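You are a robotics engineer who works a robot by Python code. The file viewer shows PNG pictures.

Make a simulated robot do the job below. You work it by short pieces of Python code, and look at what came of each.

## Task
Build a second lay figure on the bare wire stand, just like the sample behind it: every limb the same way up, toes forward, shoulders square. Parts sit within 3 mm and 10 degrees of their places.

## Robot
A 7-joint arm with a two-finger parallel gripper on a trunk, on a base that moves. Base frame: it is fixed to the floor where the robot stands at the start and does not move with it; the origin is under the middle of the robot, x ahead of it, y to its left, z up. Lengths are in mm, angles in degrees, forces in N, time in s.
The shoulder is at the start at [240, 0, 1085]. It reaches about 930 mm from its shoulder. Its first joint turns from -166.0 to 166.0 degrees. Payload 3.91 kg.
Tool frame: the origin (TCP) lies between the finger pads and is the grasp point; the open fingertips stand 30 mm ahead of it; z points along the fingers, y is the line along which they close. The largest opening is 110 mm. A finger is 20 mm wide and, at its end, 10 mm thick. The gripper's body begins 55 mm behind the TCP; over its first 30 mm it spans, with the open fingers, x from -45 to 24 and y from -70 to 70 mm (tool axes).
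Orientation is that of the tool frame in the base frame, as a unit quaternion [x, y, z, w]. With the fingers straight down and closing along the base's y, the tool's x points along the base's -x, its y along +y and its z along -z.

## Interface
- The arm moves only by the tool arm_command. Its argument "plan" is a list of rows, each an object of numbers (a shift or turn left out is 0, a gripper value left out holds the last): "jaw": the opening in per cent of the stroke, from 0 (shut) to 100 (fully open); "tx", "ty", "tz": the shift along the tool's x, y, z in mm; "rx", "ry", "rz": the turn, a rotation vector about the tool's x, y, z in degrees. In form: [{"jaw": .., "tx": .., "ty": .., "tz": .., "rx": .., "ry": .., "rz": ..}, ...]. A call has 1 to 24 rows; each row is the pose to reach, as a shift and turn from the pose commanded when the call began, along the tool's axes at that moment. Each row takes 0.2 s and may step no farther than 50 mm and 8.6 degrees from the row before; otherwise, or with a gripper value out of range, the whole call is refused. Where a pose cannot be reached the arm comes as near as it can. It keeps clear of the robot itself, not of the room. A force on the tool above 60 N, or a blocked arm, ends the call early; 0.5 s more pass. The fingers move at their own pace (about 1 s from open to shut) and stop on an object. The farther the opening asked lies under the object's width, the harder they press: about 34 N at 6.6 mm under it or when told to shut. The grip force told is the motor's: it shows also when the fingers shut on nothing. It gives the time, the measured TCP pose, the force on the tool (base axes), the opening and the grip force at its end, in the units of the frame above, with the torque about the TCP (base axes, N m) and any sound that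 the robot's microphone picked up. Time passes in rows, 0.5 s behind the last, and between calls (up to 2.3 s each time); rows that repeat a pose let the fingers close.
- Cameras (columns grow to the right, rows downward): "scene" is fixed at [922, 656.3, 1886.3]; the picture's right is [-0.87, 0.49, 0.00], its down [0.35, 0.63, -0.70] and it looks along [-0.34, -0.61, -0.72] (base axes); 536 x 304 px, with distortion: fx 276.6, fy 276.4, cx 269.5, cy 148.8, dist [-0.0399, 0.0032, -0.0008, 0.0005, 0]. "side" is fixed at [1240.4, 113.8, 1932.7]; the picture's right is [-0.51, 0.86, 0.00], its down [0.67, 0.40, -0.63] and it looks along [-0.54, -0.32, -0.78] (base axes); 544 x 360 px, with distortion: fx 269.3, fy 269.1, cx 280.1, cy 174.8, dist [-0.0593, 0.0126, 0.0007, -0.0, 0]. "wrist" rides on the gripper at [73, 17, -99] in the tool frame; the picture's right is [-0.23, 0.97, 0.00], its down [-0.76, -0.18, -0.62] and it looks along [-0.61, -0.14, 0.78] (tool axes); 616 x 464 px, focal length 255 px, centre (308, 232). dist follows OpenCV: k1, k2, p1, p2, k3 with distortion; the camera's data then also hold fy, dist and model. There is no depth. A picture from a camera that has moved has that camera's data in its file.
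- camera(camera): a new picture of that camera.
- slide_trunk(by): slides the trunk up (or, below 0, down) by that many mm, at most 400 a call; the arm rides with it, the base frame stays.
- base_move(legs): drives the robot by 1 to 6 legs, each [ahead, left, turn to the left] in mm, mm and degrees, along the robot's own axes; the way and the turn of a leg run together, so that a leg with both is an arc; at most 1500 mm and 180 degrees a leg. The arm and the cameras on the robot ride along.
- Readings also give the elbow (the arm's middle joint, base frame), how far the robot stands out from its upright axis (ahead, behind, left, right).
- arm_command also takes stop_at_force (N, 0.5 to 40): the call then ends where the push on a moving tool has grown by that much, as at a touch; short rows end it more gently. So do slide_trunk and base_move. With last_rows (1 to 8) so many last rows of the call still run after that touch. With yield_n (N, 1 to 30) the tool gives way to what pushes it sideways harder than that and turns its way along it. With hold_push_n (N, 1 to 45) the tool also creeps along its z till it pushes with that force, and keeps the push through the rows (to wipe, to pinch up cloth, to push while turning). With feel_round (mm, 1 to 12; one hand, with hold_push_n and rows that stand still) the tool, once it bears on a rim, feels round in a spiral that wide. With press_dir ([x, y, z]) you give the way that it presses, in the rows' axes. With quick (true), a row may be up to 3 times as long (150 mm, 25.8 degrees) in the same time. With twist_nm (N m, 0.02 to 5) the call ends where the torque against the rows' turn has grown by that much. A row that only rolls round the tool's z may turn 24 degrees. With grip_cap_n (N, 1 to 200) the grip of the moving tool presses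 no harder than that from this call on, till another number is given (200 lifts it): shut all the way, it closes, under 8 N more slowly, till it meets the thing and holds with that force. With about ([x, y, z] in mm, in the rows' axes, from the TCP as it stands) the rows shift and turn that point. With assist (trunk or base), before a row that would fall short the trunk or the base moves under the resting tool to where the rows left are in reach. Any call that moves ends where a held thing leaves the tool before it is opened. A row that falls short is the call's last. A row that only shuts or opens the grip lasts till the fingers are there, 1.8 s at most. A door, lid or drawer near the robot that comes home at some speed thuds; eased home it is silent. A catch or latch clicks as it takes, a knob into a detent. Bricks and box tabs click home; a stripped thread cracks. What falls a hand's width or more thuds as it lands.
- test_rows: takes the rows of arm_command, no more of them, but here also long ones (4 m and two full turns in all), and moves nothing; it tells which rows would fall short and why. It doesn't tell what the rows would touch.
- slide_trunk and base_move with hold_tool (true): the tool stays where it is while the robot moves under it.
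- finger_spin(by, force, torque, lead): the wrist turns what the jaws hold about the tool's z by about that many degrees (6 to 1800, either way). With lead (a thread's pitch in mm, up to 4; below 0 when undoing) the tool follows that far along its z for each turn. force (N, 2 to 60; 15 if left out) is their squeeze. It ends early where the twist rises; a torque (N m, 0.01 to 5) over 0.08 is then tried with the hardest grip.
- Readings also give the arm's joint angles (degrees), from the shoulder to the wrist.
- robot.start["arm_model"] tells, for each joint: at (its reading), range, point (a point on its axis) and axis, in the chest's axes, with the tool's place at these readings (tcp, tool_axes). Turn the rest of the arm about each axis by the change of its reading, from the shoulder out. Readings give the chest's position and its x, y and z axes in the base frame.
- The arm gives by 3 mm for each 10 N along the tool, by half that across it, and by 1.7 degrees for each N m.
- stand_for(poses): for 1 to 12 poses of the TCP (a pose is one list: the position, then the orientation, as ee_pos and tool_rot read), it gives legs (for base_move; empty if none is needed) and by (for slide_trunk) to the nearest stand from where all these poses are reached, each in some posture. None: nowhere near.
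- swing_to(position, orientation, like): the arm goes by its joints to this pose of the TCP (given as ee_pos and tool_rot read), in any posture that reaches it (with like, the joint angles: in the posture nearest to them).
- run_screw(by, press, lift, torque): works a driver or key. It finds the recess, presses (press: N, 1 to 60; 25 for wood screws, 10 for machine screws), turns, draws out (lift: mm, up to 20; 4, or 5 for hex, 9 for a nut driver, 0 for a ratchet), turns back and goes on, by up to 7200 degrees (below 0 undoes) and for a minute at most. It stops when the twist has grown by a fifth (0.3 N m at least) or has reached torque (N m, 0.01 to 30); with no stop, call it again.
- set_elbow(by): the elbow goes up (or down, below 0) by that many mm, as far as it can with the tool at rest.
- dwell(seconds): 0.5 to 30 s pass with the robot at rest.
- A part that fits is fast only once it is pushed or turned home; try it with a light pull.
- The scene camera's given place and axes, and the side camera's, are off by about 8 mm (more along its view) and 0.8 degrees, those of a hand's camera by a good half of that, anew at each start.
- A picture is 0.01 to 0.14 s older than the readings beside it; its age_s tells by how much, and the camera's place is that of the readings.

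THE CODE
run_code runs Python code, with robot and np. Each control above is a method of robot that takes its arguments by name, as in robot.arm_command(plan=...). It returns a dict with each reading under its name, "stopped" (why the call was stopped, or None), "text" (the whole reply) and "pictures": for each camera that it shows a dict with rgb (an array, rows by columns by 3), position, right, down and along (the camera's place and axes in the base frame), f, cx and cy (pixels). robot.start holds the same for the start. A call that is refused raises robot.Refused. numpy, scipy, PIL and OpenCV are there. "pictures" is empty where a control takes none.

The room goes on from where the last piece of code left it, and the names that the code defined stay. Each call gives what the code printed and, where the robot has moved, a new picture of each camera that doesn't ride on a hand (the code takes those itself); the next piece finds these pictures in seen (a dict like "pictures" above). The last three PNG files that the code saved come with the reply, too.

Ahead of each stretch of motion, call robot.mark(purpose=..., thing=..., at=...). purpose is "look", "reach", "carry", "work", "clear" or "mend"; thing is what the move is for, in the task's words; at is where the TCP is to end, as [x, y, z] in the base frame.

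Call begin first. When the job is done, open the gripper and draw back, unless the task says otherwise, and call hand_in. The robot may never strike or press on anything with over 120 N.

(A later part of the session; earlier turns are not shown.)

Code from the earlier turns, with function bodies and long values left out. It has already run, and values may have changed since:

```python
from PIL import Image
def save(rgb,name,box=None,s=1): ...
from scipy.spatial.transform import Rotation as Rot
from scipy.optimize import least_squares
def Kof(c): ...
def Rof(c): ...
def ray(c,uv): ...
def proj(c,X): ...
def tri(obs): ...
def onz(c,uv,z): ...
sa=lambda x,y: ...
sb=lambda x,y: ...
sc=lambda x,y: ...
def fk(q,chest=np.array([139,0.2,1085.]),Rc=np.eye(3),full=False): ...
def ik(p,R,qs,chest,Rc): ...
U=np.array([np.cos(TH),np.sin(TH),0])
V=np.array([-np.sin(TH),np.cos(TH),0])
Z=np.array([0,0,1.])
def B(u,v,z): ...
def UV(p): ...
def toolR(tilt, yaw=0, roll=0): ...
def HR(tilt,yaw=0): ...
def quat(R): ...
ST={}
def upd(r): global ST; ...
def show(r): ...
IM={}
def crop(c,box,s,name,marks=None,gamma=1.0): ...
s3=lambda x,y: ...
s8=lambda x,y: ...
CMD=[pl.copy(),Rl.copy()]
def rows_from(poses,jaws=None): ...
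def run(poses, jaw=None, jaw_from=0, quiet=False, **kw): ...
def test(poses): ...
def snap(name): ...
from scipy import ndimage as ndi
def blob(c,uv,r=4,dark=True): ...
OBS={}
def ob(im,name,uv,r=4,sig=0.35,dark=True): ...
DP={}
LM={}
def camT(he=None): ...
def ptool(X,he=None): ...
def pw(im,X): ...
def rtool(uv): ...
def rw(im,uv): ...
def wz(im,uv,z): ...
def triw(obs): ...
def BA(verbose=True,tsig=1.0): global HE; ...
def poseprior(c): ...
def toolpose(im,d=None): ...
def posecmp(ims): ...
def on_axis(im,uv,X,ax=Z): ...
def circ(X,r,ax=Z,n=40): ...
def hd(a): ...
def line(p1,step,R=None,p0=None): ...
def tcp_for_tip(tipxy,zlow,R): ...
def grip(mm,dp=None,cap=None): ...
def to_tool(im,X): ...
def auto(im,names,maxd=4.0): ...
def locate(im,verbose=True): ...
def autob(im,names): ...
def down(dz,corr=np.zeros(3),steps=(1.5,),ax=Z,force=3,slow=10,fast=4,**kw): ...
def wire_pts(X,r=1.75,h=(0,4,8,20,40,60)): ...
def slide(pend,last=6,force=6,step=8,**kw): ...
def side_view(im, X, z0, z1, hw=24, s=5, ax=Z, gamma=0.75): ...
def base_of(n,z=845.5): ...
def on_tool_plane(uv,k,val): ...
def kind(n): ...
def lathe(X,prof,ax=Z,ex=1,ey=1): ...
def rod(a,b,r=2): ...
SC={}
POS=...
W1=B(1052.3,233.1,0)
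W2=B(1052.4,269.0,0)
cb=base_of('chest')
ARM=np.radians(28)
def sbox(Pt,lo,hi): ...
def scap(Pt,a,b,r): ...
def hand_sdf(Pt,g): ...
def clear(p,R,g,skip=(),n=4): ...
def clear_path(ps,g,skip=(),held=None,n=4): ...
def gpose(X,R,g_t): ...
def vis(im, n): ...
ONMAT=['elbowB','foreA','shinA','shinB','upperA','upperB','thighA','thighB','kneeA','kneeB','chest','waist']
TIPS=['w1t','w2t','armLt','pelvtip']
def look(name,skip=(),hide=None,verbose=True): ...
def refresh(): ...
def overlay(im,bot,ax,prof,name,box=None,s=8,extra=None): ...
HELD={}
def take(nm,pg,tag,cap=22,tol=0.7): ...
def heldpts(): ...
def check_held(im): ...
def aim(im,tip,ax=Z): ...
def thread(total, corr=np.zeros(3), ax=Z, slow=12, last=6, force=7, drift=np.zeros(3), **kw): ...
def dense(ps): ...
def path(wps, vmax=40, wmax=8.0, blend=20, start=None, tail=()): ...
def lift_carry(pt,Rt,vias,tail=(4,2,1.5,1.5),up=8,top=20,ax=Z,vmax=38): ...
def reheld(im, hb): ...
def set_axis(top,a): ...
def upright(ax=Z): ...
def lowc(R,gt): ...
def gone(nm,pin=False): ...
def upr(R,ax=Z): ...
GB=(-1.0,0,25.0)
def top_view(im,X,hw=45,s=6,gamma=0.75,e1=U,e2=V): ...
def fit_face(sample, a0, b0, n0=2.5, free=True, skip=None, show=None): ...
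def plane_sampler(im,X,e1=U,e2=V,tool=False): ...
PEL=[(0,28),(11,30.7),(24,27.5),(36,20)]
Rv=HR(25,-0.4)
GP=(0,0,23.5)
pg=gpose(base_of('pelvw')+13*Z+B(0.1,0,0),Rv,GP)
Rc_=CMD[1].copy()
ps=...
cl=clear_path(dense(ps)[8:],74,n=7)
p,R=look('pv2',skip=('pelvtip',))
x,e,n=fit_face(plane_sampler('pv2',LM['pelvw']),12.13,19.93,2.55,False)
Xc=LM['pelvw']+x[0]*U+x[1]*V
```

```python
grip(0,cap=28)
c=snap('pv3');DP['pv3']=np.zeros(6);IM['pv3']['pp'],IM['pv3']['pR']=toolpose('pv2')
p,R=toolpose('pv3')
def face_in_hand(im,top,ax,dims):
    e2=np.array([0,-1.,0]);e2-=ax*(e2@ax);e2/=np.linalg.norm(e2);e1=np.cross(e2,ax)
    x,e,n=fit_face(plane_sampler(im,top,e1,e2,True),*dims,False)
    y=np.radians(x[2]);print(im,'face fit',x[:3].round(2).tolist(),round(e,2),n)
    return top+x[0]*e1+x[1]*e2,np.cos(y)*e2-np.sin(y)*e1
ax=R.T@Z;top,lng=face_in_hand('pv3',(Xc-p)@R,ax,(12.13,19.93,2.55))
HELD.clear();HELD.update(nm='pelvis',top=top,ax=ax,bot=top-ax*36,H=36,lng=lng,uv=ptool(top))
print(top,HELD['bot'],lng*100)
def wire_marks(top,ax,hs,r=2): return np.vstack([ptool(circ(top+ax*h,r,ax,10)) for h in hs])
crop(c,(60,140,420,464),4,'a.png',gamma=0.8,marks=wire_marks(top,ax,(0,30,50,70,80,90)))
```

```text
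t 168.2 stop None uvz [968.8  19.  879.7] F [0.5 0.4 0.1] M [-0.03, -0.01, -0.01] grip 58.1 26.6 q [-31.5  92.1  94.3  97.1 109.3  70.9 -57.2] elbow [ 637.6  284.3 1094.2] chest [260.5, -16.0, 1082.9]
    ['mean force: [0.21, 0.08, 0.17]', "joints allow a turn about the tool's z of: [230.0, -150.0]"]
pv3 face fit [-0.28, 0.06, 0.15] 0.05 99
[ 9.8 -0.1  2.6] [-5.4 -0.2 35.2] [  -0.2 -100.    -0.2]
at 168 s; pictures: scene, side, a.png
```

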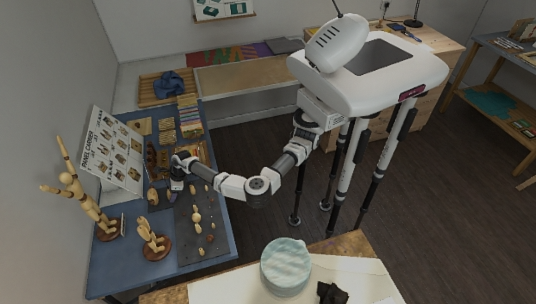

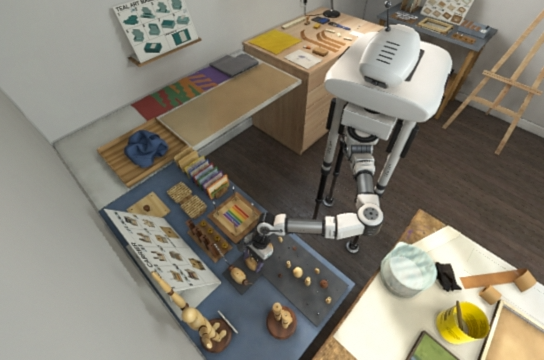

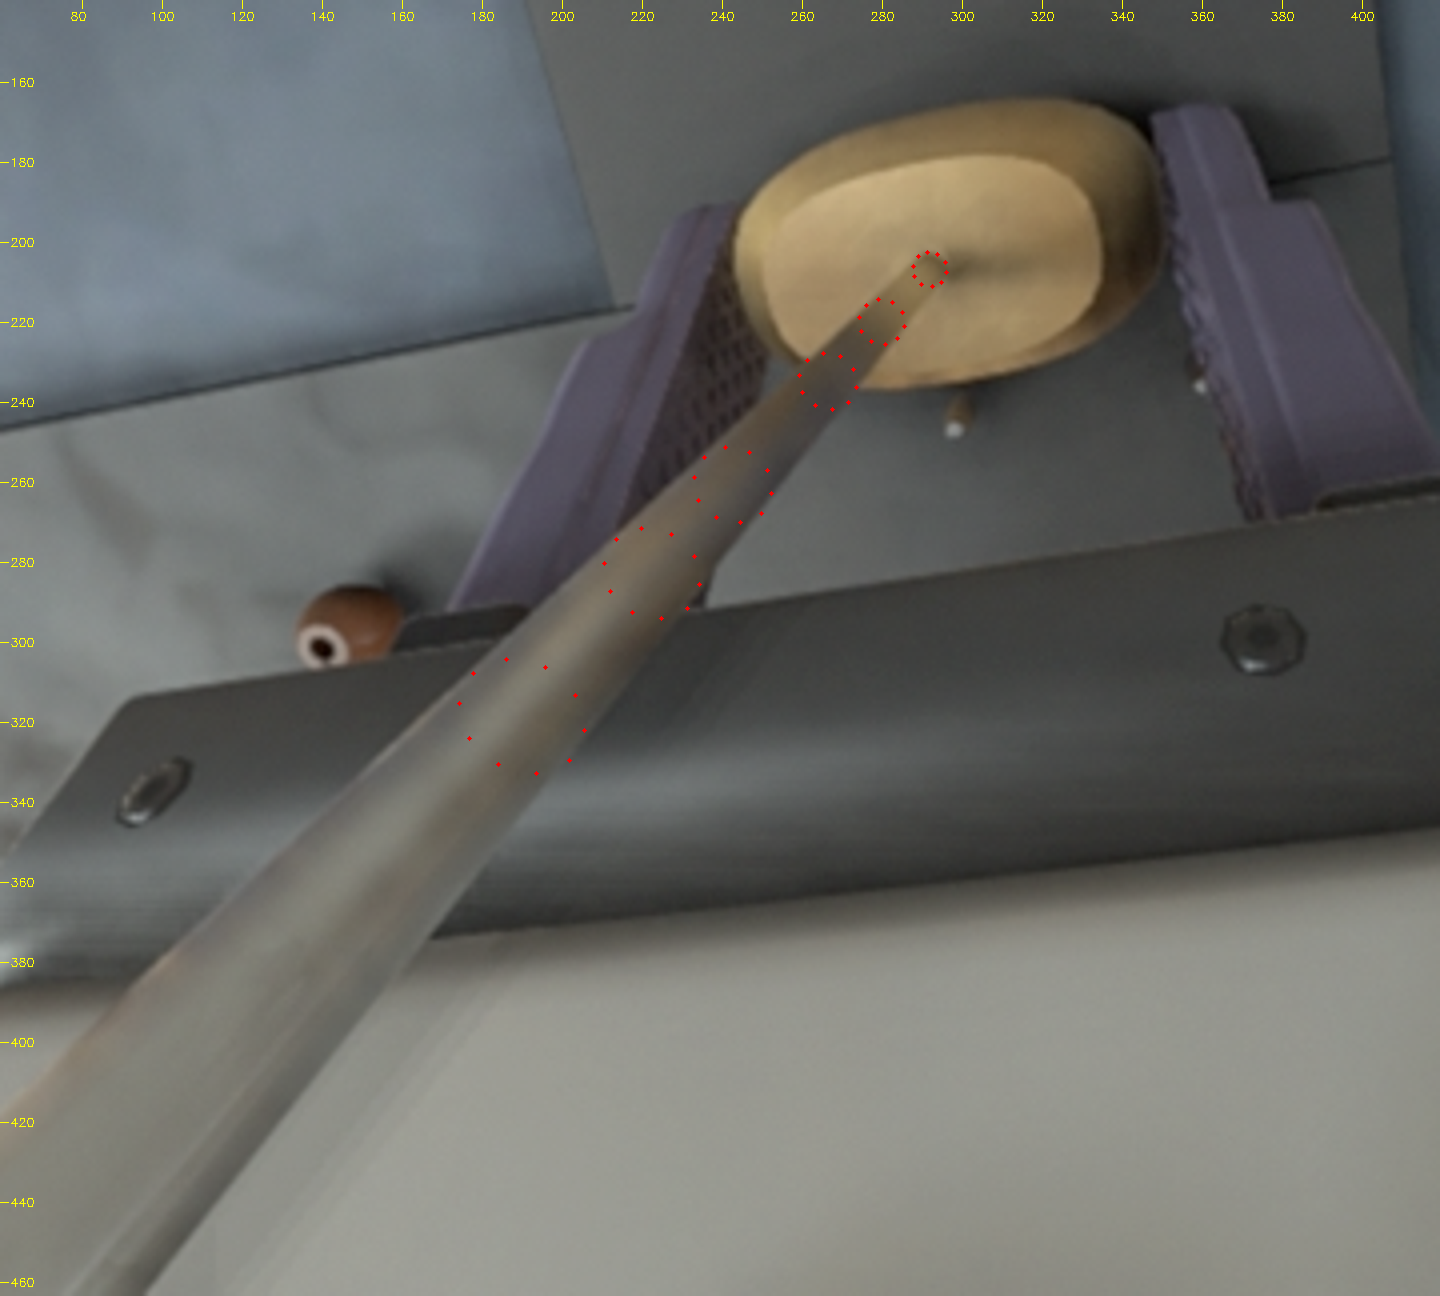

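```python
TIPZ=1045.0
SC.pop('pelvis');TIPS.remove('pelvtip')
Rp=HR(25,-0.3);WC=(W1+W2)/2;tip=WC+TIPZ*Z
pt=tip+3*Z-Rp@HELD['bot'];p=CMD[0].copy()
ps=lift_carry(pt,Rp,[(p+B(-6,0,70),CMD[1]),(B(955,130,1085),Rp),(pt+B(-55,-12,18),Rp)],vmax=34)
hp=lathe(np.zeros(3),PEL,ex=.6);hp=(np.outer(hp@U,Rv.T@U)+np.outer(hp@V,Rv.T@V)+np.outer(hp@Z,Rv.T@Z))+HELD['bot']
cl=clear_path(dense(ps)[6:],58,held=hp);print(len(ps),cl);test(ps)
robot.mark(purpose='carry',thing='pelvis onto both leg wires',at=(WC+1031.5*Z-Rp@HELD['bot']).tolist())
run(ps)
p,R=look('pv4',skip=('w2t','w1t'),hide=(HELD['uv'],62))
top,lng=face_in_hand('pv4',HELD['top'],HELD['ax'],(12.13,19.93,2.55));lat,al=aim('pv4',tip)
print('yaw',np.degrees(np.arctan2(-(R@lng)@U,(R@lng)@V)))
crop(IM['pv4'],(60,40,616,464),3,'a.png',gamma=0.8,marks=wire_marks(HELD['top'],HELD['ax'],(0,30,50,70,80,90)))
```

```text
20 [(8.8, 'w1', 'held', 45), (8.8, 'w2', 'held', 45), (16.8, 'thighL', 'held', 45), (16.8, 'thighR', 'held', 45)]
every row is in reach
t 172.6 stop None uvz [1042.6  251.  1082.5] F [-0.3  0.8 -1. ] M [-0.04, -0.01, 0.0] grip 58.1 26.8 q [-36.2 102.   78.4  60.4  90.7  81.6 -13.3] elbow [ 611.8  300.9 1166.6] chest [258.2, -16.0, 1084.5]
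    ["joints allow a turn about the tool's z of: [180.0, -160.0]"]
   meas-cmd [0.3 0.1 0.3] [-0.13, 0.16, -0.01]
pv4 true-cmd [0.24, 0.65, 0.58] rot [-0.06, 0.46, 0.27] {'upperA': 1.2, 'chest': 0.6, 'armLt': 0.2}
pv4 face fit [0.01, -0.0, 0.28] 0.08 105
tip - bottom: lateral [0.02, -0.6, 0.0] along -3.5 axis [0.6, 0.1, 100.0]
yaw 0.24740719441167852
at 173 s; pictures: scene, side, a.png
```

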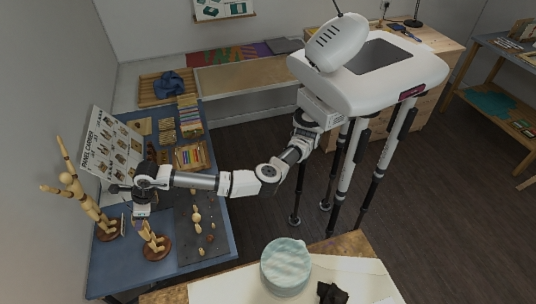

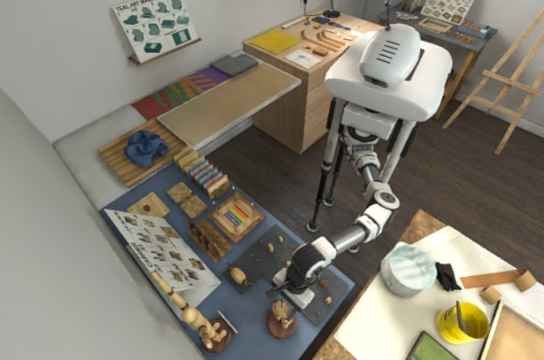

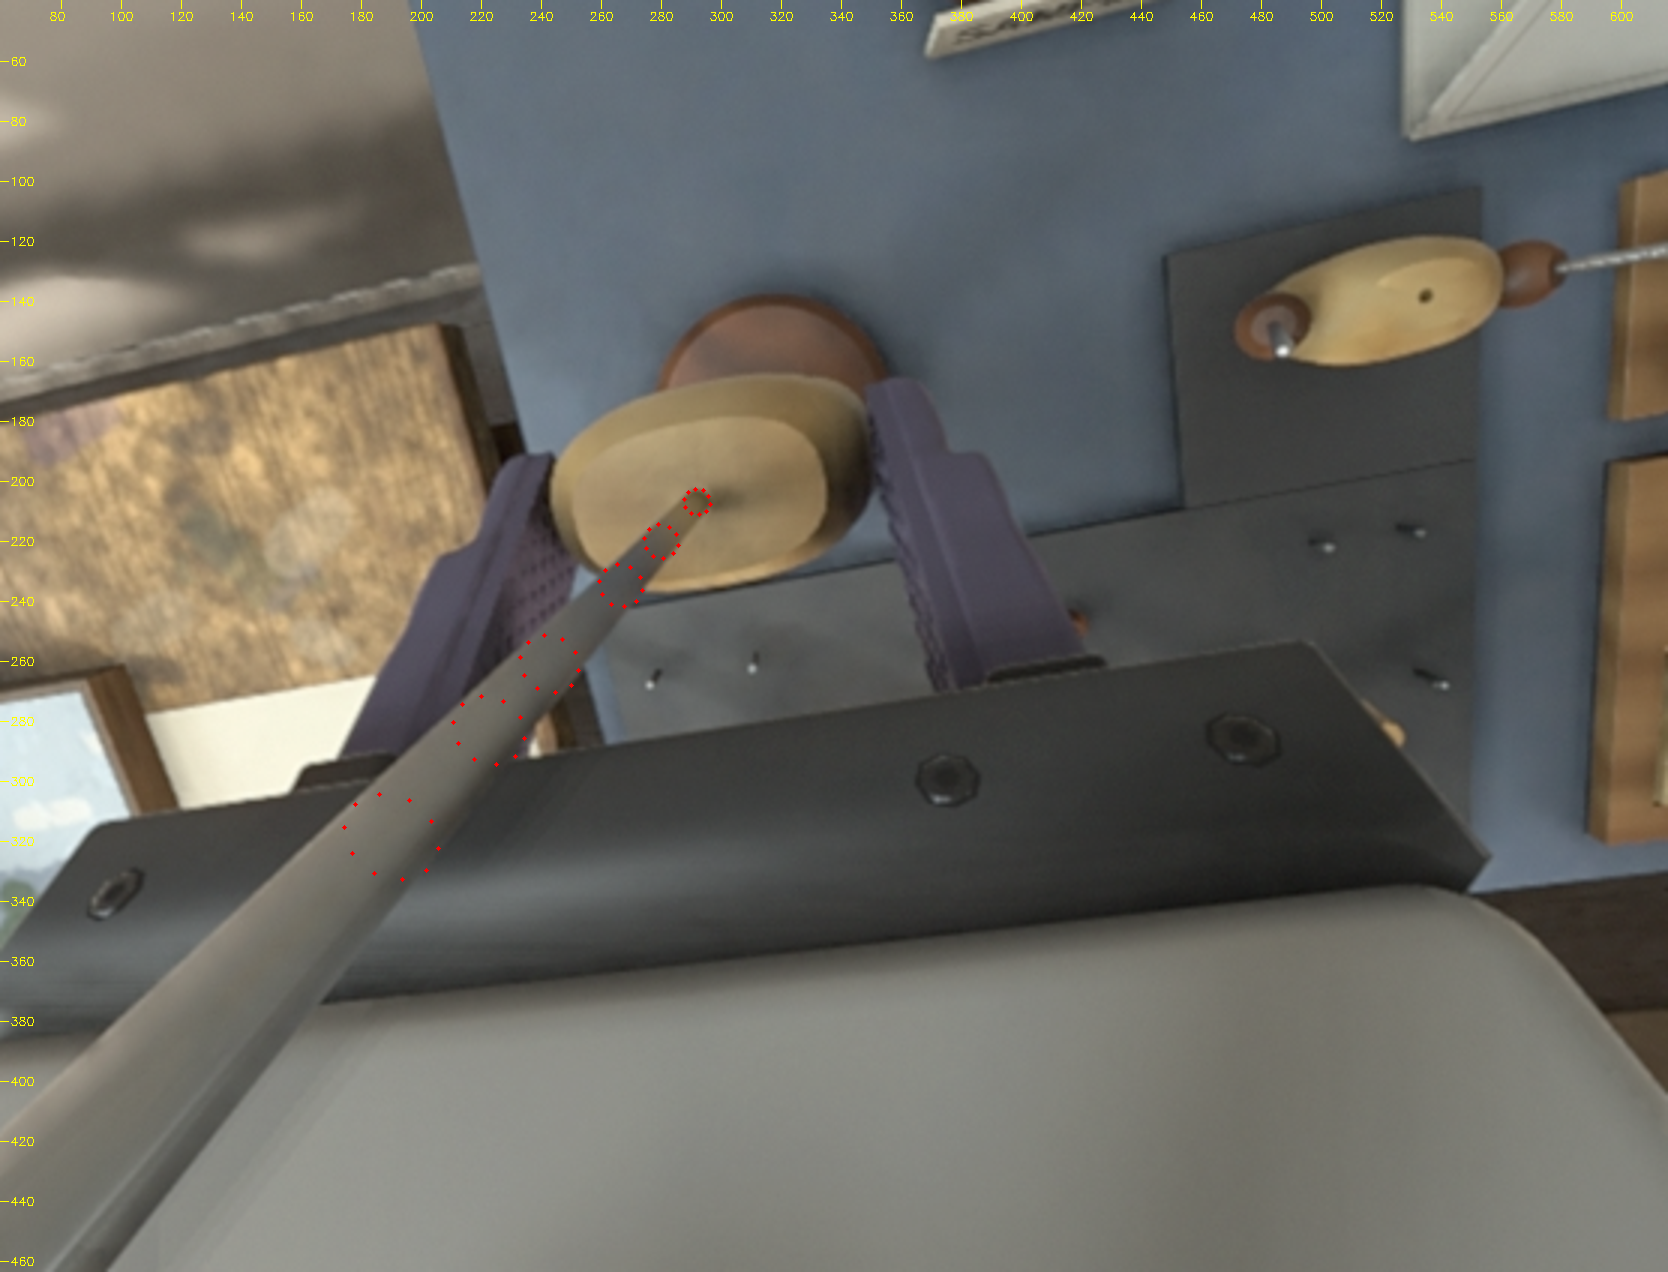

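```python
import io,contextlib
OBS.pop(('pv4','upperA'))
def pinob(im,n,maxd=3.0):
    if not vis(im,n): return None
    uv=pw(im,LM[n])
    if not(5<uv[0]<610 and 5<uv[1]<330): return None
    p,R=toolpose(im);depth=(((LM[n]-p)@R-camT()[0])@camT()[1])[2]
    if depth<40: return None
    r_=max(2.5,3.0*255/depth);b=blob(IM[im],uv,r_,False)
    g=IM[im]['rgb'].astype(float);x,y=int(round(b[0])),int(round(b[1]))
    if not(4<x<611 and 4<y<459): return None
    px=g[y,x];bg=np.median(g[max(0,y-6):y+7,max(0,x-6):x+7].reshape(-1,3),0)
    if np.linalg.norm(b-uv)<maxd and px[2]>bg[2]+25 and abs(px[0]-px[2])<30: OBS[(im,n)]=(b,0.6);return (b-uv).round(1).tolist()
for n,src,uv in(('pin_sB','shinB',(276.2,267.3)),('pin_tB','thighB',(310,261.6)),('pin_tA','thighA',(540.7,267.7))):
    DP['pv4']=np.zeros(6);X,e=on_axis('pv4',uv,POS[src]);print(n,UV(X),e);LM[n]=np.r_[POS[src][:2],858.5]
LM['pin_sA']=np.r_[POS['shinA'][:2],858.5]
PINS=['pin_sB','pin_tB','pin_tA','pin_sA','pinP1','pinP2','pinA']
for n,ims in dict(pin_sB=['sB4','sA4','kB4','kA4','tA4','tB4','tB5','pv4'],pin_tB=['tB4','tB5','pv4'],pin_tA=['pv4','kA2'],pin_sA=['kB2','kB4','tA4','kB3'],pinP1=['kA2','tA2','pv2','pv4'],pinP2=['kA2','tA2','pv2','pv4']).items():
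    for im in ims:
        if im=='tB5' and 'tB5' not in DP: ob('tB5','w2t',(223.5,138.7),4,0.8,False);ob('tB5','w1t',(282,218),4,0.8,False);ob('tB5','upperB',(186.2,281),3.5);locate('tB5',False)
        print(n,im,pinob(im,n,4.0),end='; ')
print();BA(False)
for n in PINS: print(n,UV(LM[n]),{i:round(float(np.linalg.norm(pw(i,LM[n])-OBS[(i,m)][0])),1) for (i,m) in OBS if m==n})
p,R=locate('pv4');lat,al=aim('pv4',tip);print('yaw',np.degrees(np.arctan2(-(R@lng)@U,(R@lng)@V)))
```

```text
pin_sB [942.7 330.8 862.3] 1.0914896658076823
pin_tB [942.9 281.2 861.5] 0.6039744467827197
pin_tA [881.7 -18.3 862.1] 0.12493433904185068
pin_sB sB4 [-0.7, 1.1]; pin_sB sA4 [-2.1, -0.2]; pin_sB kB4 [-0.9, 1.6]; pin_sB kA4 [-2.2, -0.7]; pin_sB tA4 [-0.9, 1.5]; pin_sB tB4 [-1.8, -0.4]; pin_sB tB5 [-2.5, -0.5]; pin_sB pv4 [-1.3, 1.3]; pin_tB tB4 [-1.1, -0.1]; pin_tB tB5 [-2.1, 0.2]; pin_tB pv4 [-0.3, 1.5]; pin_tA pv4 [2.5, 1.5]; pin_tA kA2 None; pin_sA kB2 None; pin_sA kB4 [2.6, 1.4]; pin_sA tA4 [1.8, 0.6]; pin_sA kB3 None; pinP1 kA2 [-1.0, 0.3]; pinP1 tA2 [-0.9, 0.4]; pinP1 pv2 [-1.4, -1.3]; pinP1 pv4 [0.2, 0.3]; pinP2 kA2 [-1.4, 0.6]; pinP2 tA2 [-1.3, 0.7]; pinP2 pv2 [-2.1, -0.6]; pinP2 pv4 [0.6, 0.6]; 
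HE [-0.85, 2.74, 1.52, -0.27, 0.82, -0.29, -0.28] sd [0.21, 0.14, 0.41, 0.04, 0.03, 0.05, 0.32] cost 83.2 n 538
pin_sB [941.5 332.4 861. ] {'sB4': 0.3, 'sA4': 0.3, 'kB4': 0.1, 'kA4': 0.1, 'tA4': 0.3, 'tB4': 0.2, 'tB5': 0.2, 'pv4': 0.3}
pin_tB [943.  281.5 864. ] {'tB4': 0.2, 'tB5': 0.1, 'pv4': 0.2}
pin_tA [881.7 -18.3 858.5] {'pv4': 2.5}
pin_sA [888.2  86.7 875.2] {'kB4': 0.0, 'tA4': 0.0}
pinP1 [952.1  24.5 858. ] {'fB5': 0.3, 'look1': 0.3, 'fB6': 0.6, 'fA1': 0.6, 'sA2': 0.2, 'kA2': 0.1, 'tA2': 0.1, 'pv2': 0.2, 'pv4': 0.1}
pinP2 [952.  -11.5 858.1] {'fB5': 0.5, 'look1': 0.3, 'fB6': 0.1, 'fA1': 0.6, 'sA2': 0.1, 'kA2': 0.1, 'tA2': 0.1, 'pv2': 0.4, 'pv4': 0.3}
pinA [822.5 181.6 854.3] {'fB2': 0.4, 'fB1': 0.3, 'W0': 0.3, 'fB3': 0.3, 'sA2': 0.3}
pv4 true-cmd [0.26, 0.24, 0.02] rot [0.0, 0.04, 0.06] {'chest': 0.2, 'armLt': 0.1, 'pin_sB': 0.4, 'pin_tB': 0.1, 'pin_tA': 2.2, 'pinP1': 0.3, 'pinP2': 0.1}
tip - bottom: lateral [-0.23, -0.25, 0.0] along -3.0 axis [-0.1, -0.1, 100.0]
yaw 0.03556581412926162
at 173 s; pictures: none, as the robot has not moved
```

```python
OBS.pop(('pv4','pin_tA'));LM['pin_tA']=np.r_[POS['thighA'][:2],862.0];LM['pin_sA']=np.r_[POS['shinA'][:2],862.0]
for k in [k for k in OBS if k[1]=='pin_sA']: OBS.pop(k)
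zb=(CMD[0]+CMD[1]@HELD['bot'])[2]
r=thread(zb-1029.5,corr=B(-0.2,-0.2,0),force=7)
c=snap('pv5');face_in_hand('pv5',HELD['top'],HELD['ax'],(12.13,19.93,2.55))
crop(IM['pv5'],(60,40,616,464),3,'a.png',gamma=0.8,marks=wire_marks(HELD['top'],HELD['ax'],(0,30,50,70,80,90)))
```

```text
t 175.5 stop None uvz [1044.1  251.4 1064.4] F [-0.3  0.4  0.3] M [0.03, -0.03, 0.0] grip 58.1 26.7 q [-37.  100.7  79.1  62.3  91.4  80.3 -14.2] elbow [ 611.1  305.6 1160.4] chest [258.1, -16.0, 1084.5]
    ["joints allow a turn about the tool's z of: [180.0, -160.0]"]
   meas-cmd [2.  0.7 0.7] [-0.13, 0.16, -0.01]
bottom at [1052.2  250.8 1029.5]
pv5 face fit [-0.15, -0.04, 0.27] 0.06 109
at 176 s; pictures: scene, side, a.png
```

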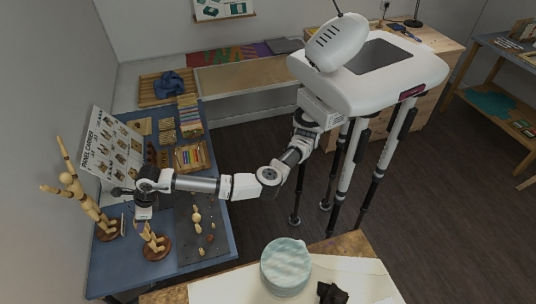

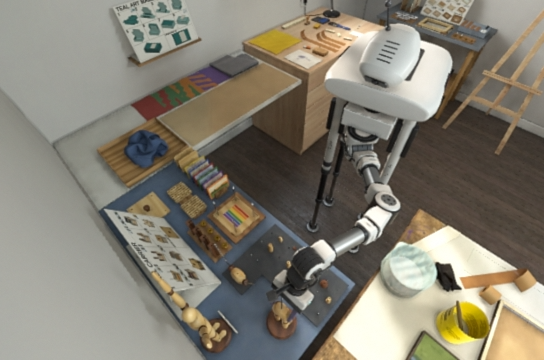

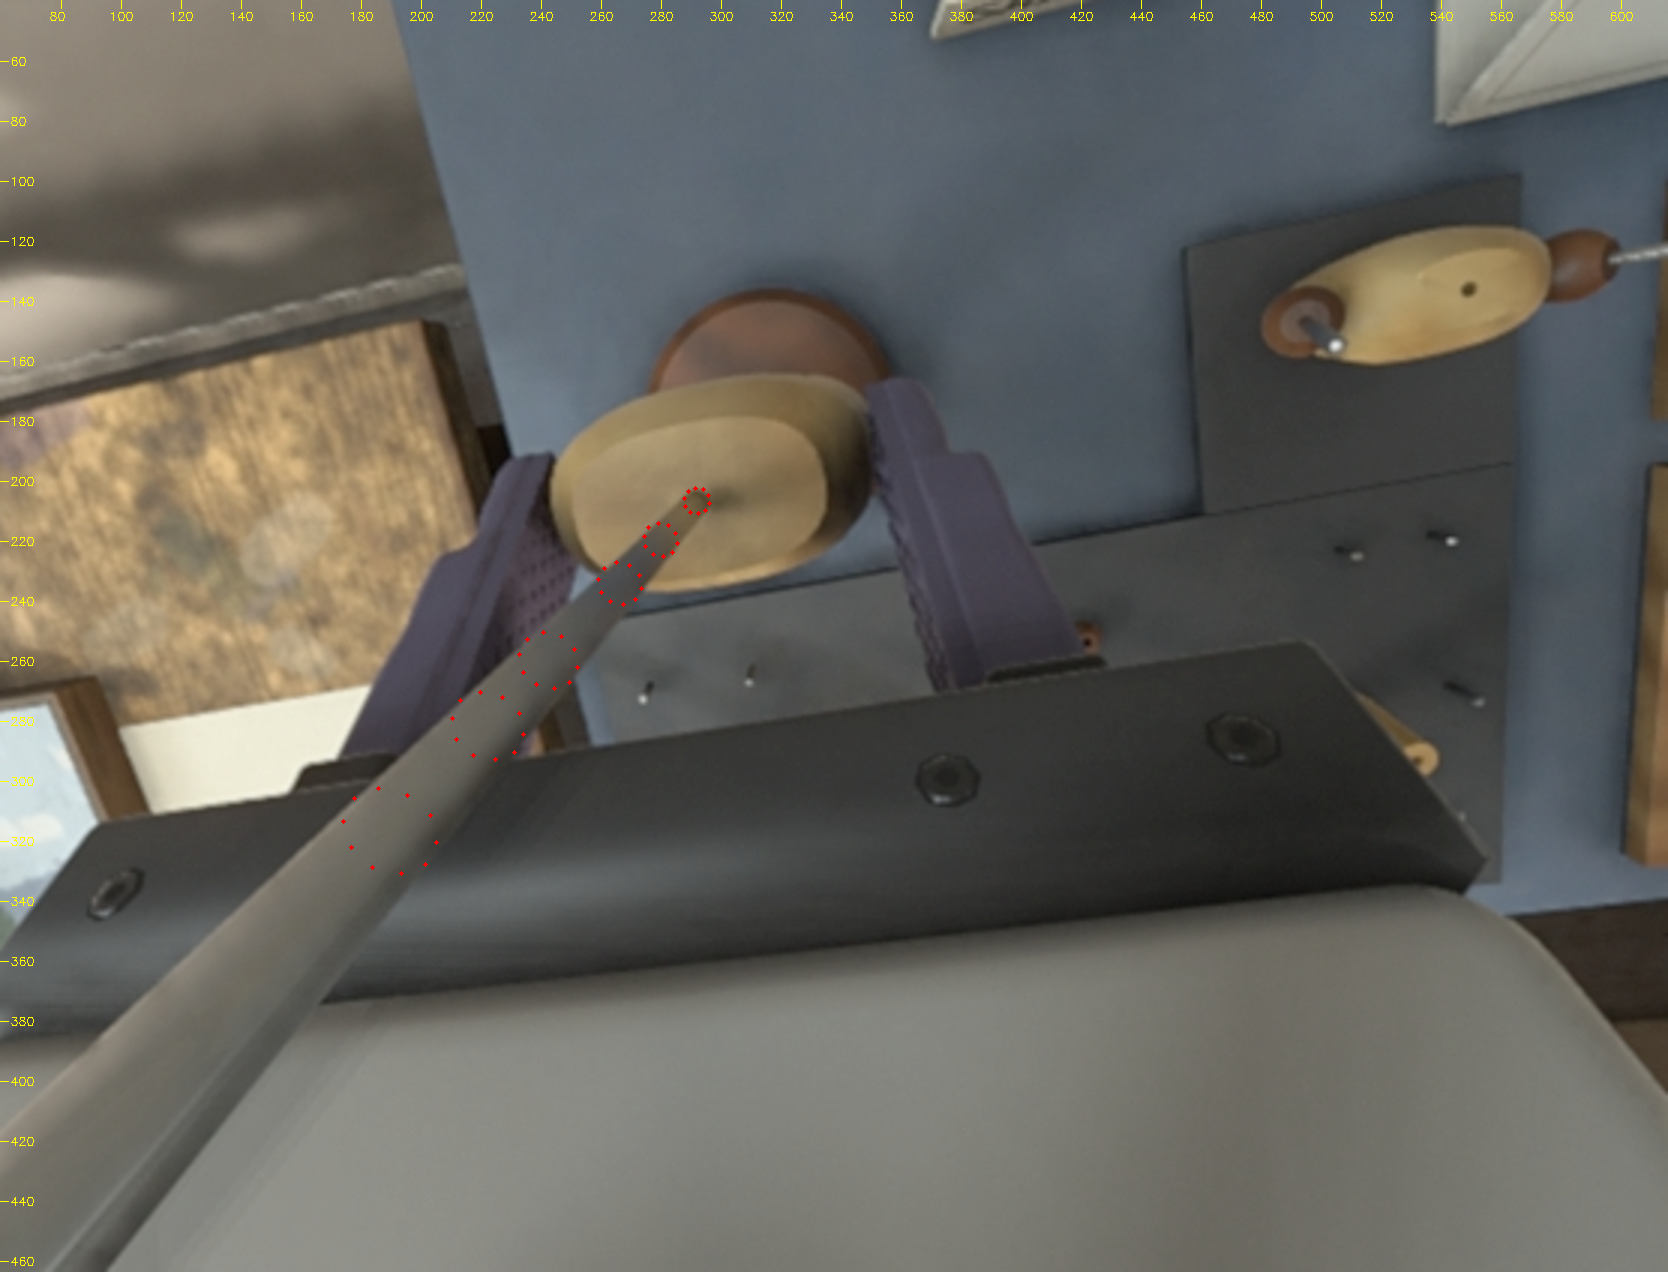

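```python
robot.mark(purpose='work',thing='press the pelvis home on the thighs',at=(CMD[0]-2*Z).tolist())
r=down(5,steps=(0.8,),force=5)
print('bottom at',UV(CMD[0]+CMD[1]@HELD['bot']))
c=snap('pv6')
crop(seen['scene'],(100,190,200,280),10,'a.png',gamma=0.7)
```

```text
t 176.8 stop stopped in row 4: the force on the tool changed by as much as was asked; the commanded pose now lies on the row's line, as far along as the tool got uvz [1044.   251.2 1064.5] F [-0.6 -0.9 -0.2] M [-0.02, -0.03, 0.03] grip 58.1 26.7 q [-37.  100.7  79.2  62.4  91.4  80.2 -14.3] elbow [ 610.5  305.1 1158.8] chest [258.1, -16.0, 1084.5]
    ["joints allow a turn about the tool's z of: [180.0, -160.0]", "stopped in row 4: the force on the tool changed by as much as was asked; the commanded pose now lies on the row's line, as far along as the tool got"]
   meas-cmd [0. 0. 0.] [0.0, 0.0, 0.0]
bottom at [1052.2  250.8 1030.3]
at 177 s; pictures: scene, side, a.png
```

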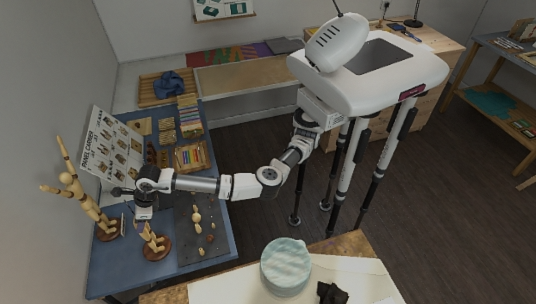

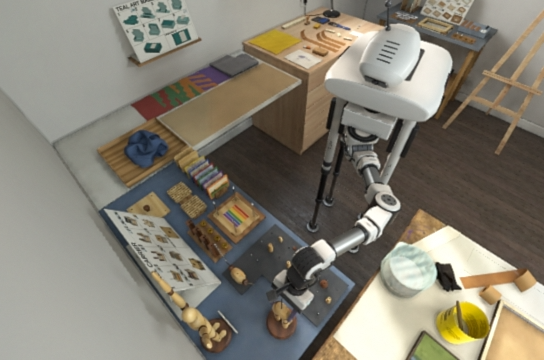

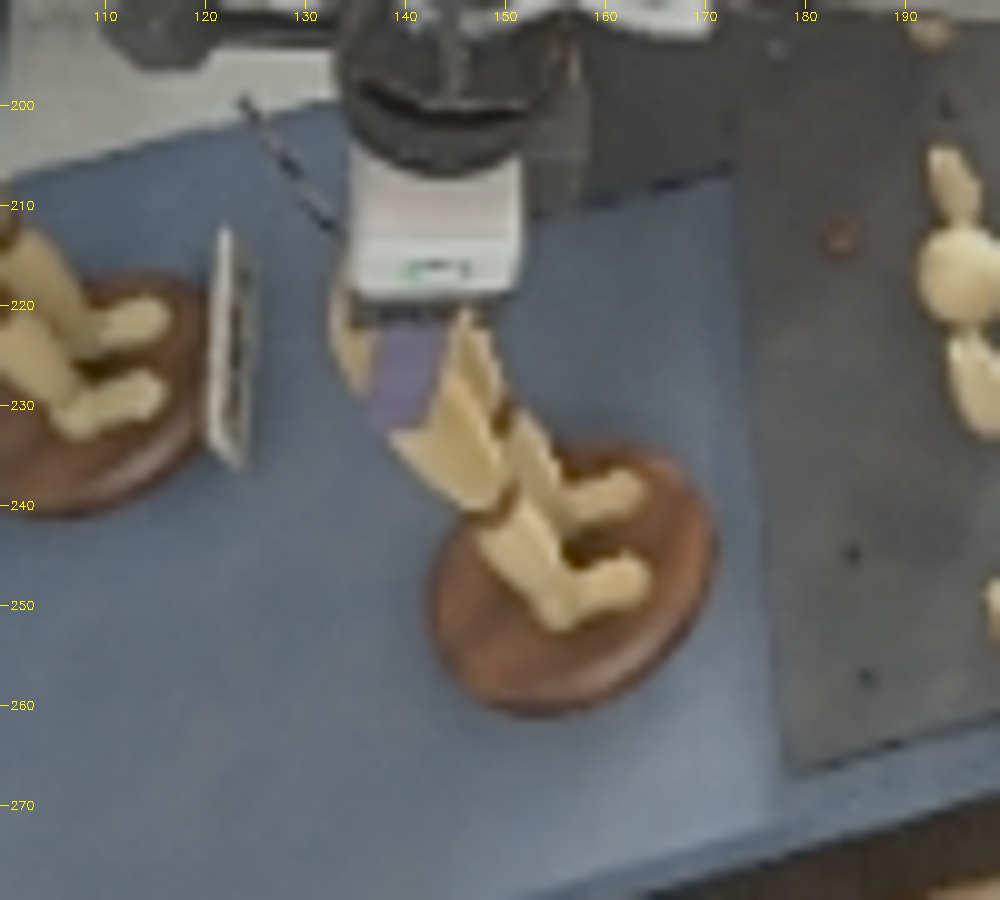

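```python
PB=1030.0;PT=PB+36;SPT=PT+112.2
SC['pelvisF']=np.vstack([lathe(WC+PB*Z,PEL,ex=.6)]);SC['spine']=rod(WC+PT*Z,WC+SPT*Z);SC.pop('w1');SC.pop('w2')
TIPS=['armLt']
ch=np.array(ST['chest position']);qn=np.array(ST['joint angles'])
def reach(nm,p,R,dz=0,qs=None):
    q,e=ik(p,R,qn if qs is None else qs,ch+dz*Z,np.eye(3));pts=fk(q,ch+dz*Z,np.eye(3),True)[2]
    print(nm,dz,q.round(0),'err',round(e,1),'elbow',UV(pts[3]),'d',round(float(np.linalg.norm(pts[5]-pts[1]))));return q
def armR(side,th,yaw=0): return Rot.from_rotvec(-side*ARM*U).as_matrix()@HR(th,yaw)
def armax(side): return np.cos(ARM)*Z+side*np.sin(ARM)*V
for dz in(0,70):
    reach('waist pick',gpose(POS['waist']+13*Z,HR(50),GB),HR(50),dz)
    reach('waist top',gpose(WC+1210*Z,HR(50),GB),HR(50),dz)
    reach('chest pick',gpose(cb+22*Z,HR(55),GB),HR(55),dz)
    reach('chest top',gpose(WC+1220*Z,HR(55),GB),HR(55),dz)
    for s_ in(1,-1):
        t=WC+s_*102.7*V+(1091+171.6)*Z
        reach('arm%d'%s_,gpose(t+40*armax(s_),armR(s_,55),GB),armR(s_,55),dz)
        reach('sh%d'%s_,gpose(t-100*armax(s_),armR(s_,55),GB),armR(s_,55),dz)
Image.fromarray(np.hstack([side_view(i,base_of('chest'),-25,110,hw=60,s=5) for i in ('look1','pv2','fA1')])).save('a.png')
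Image.fromarray(np.hstack([top_view(i,LM['chest'],hw=60,s=5) for i in ('look1','fB8','pv5')])).save('b.png')
```

```text
waist pick 0 [-88.  68.  92. 125. 131.  55. -29.] err 0.0 elbow [330.6 396.  950.8] d 394
waist top 0 [-46. 106.  68.  73.  97.  68. -20.] err 0.0 elbow [ 563.   332.6 1198.3] d 621
chest pick 0 [-34.  70.  85. 100. 154.  64. -59.] err 0.0 elbow [611.6 283.2 963.5] d 518
chest top 0 [-47. 105.  66.  77. 100.  65. -22.] err 0.0 elbow [ 554.6  342.1 1190.1] d 608
arm1 0 [-38. 110.  57.  29.  75.  74.   0.] err 0.0 elbow [ 589.1  295.2 1226.8] d 715
sh1 0 [-50.  93.  60.  69.  86.  61. -20.] err 0.0 elbow [ 545.6  364.9 1121.1] d 632
arm-1 0 [-34. 121.  75.  77. 110.  75. -23.] err 0.0 elbow [ 587.9  256.  1278.6] d 609
sh-1 0 [-44. 108.  77.  91. 122.  69. -28.] err 0.0 elbow [ 570.2  324.2 1204.3] d 556
waist pick 70 [-90.  63. 100. 122. 139.  49. -27.] err 0.0 elbow [321.6 380.2 987.9] d 413
waist top 70 [-48. 100.  71.  81. 102.  64. -24.] err 0.0 elbow [ 554.7  351.9 1228.7] d 593
chest pick 70 [-35.  62.  88.  96. 162.  60. -58.] err 0.0 elbow [596.5 269.8 987.2] d 534
chest top 70 [-50.  98.  69.  84. 106.  61. -27.] err 0.0 elbow [ 546.8  359.6 1218.3] d 580
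arm1 70 [-46. 100.  57.  49.  79.  68.  -6.] err 0.0 elbow [ 564.1  343.2 1235.9] d 685
sh1 70 [-53.  86.  63.  75.  89.  56. -21.] err 0.0 elbow [ 532.8  374.7 1147.4] d 613
arm-1 70 [-37. 115.  76.  86. 117.  74. -30.] err 0.0 elbow [ 591.   281.4 1314.5] d 574
sh-1 70 [-45. 102.  80.  96. 130.  68. -33.] err 0.0 elbow [ 572.4  337.8 1232.2] d 534
at 177 s; pictures: a.png, b.png
```

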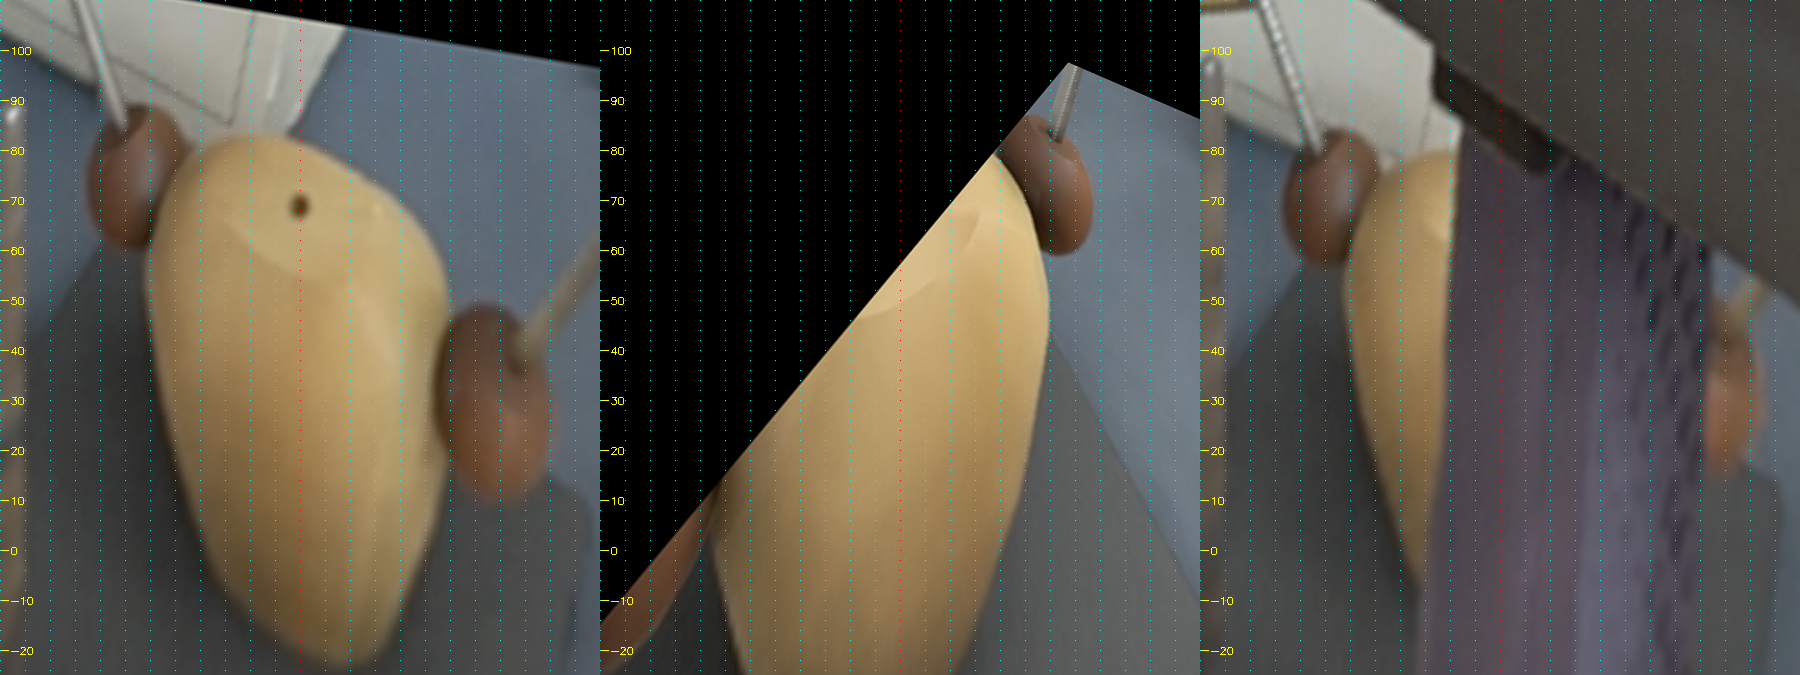

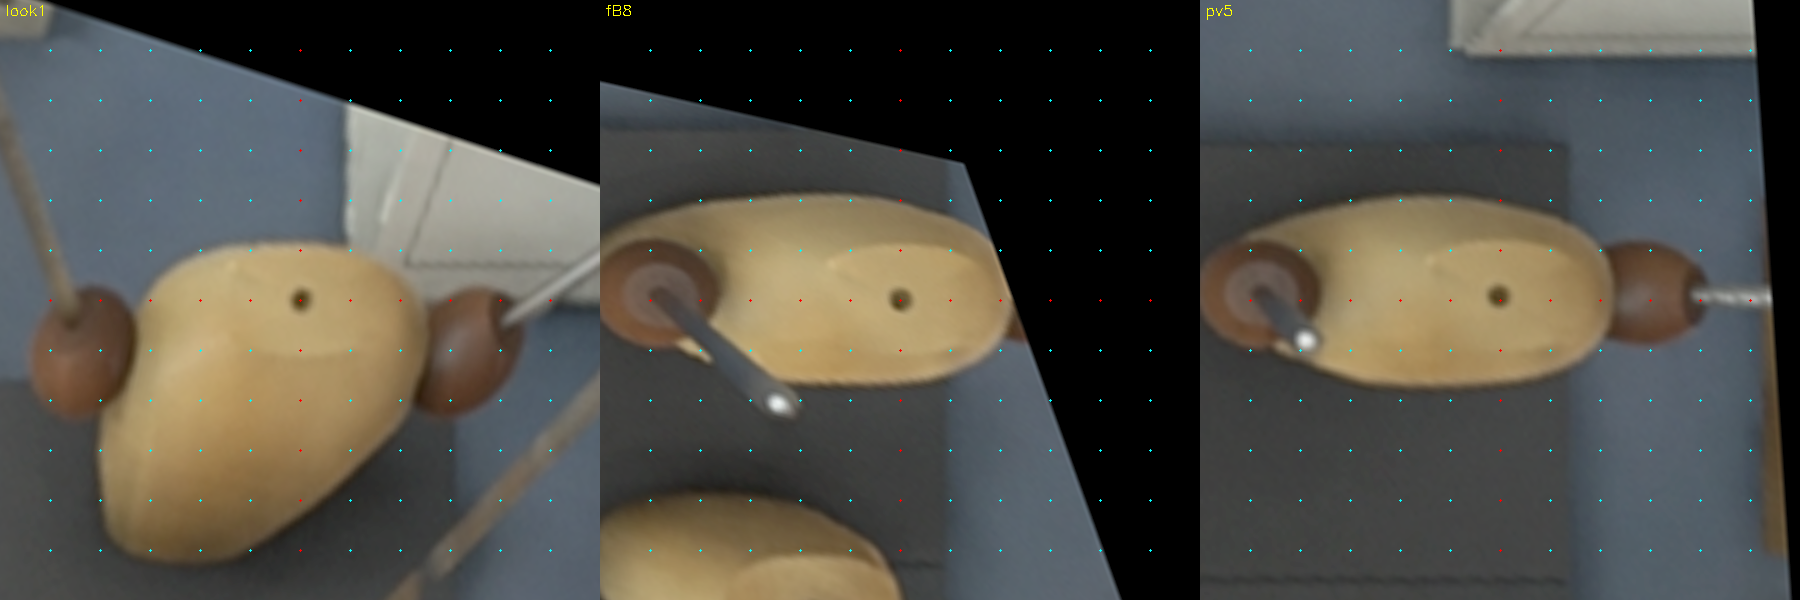

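```python
robot.mark(purpose='clear',thing='pelvis',at=(CMD[0]+75*Z).tolist())
grip(72)
z0=ST['chest position'][2]
r=upd(robot.slide_trunk(by=75));show(r);print(r['trunk travel left (down, up)'])
CMD[0]=CMD[0]+(r['chest position'][2]-z0)*Z;print('meas-cmd',UV(np.array(r['ee_pos'])-CMD[0]))
def look(name,skip=(),hide=None,verbose=True):
    c=snap(name);DP.pop(name,None)
    def ok(n):
        if n in skip or n not in LM or not vis(name,n): return False
        if hide is not None and np.linalg.norm(pw(name,LM[n])-hide[0])<hide[1]: return False
        return True
    for it in range(2):
        for k in [k for k in OBS if k[0]==name]: OBS.pop(k)
        with contextlib.redirect_stdout(io.StringIO()):
            auto(name,[n for n in ONMAT if ok(n)]);autob(name,[n for n in TIPS if ok(n) and (((LM[n]-toolpose(name)[0])@toolpose(name)[1]-camT()[0])@camT()[1])[2]>60])
            for n in PINS:
                if ok(n): pinob(name,n)
        if not any(k[0]==name for k in OBS): print('no landmarks');return toolpose(name)
        p,R=locate(name,False)
    bad=[n for (i,n) in OBS if i==name and np.linalg.norm(pw(name,LM[n])-OBS[(i,n)][0])>1.0]
    for n in bad: OBS.pop((name,n))
    if bad: print('dropped',bad)
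    if not any(k[0]==name for k in OBS): DP.pop(name,None);print('no landmarks');return toolpose(name)
    return locate(name,verbose)
PINS=['pin_sB','pin_tB','pinP1','pinP2','pinA']
p,R=look('pv7',skip=('elbowB',),hide=((290,215),45))
crop(IM['pv7'],(150,100,450,340),5,'a.png',gamma=0.8,marks=np.vstack([pw('pv7',circ(WC+h*Z,2,n=10)) for h in(PT,PT+50,PT+90,SPT-2)]))
```

```text
t 177.7 stop None uvz [1044.1  251.8 1064.4] F [-0.1  1.   0.5] M [0.0, 0.01, -0.02] grip 72.2 0.0 q [-37.  100.7  79.2  62.3  91.4  80.2 -14.2] elbow [ 610.5  307.2 1158. ] chest [258.1, -16.0, 1084.5]
    ['mean force: [0.32, -0.79, 0.43]', "joints allow a turn about the tool's z of: [180.0, -160.0]"]
t 179.1 stop None uvz [1042.7  250.8 1137.7] F [ 0.4 -0.8 -0.1] M [0.04, 0.02, 0.0] grip 72.2 0.1 q [-37.  100.5  79.2  62.5  91.6  80.1 -14.3] elbow [ 609.6  307.7 1231.3] chest [258.8, -15.9, 1161.1]
[-675.0, 7.0]
meas-cmd [ 0.6  0.1 -3.4]
dropped ['upperB', 'waist', 'foreB']
pv7 true-cmd [-0.02, 0.77, -1.96] rot [-0.02, 0.08, 0.05] {'chest': 0.0, 'armLt': 0.2, 'pinP1': 0.2}
at 179 s; pictures: scene, side, a.png
```

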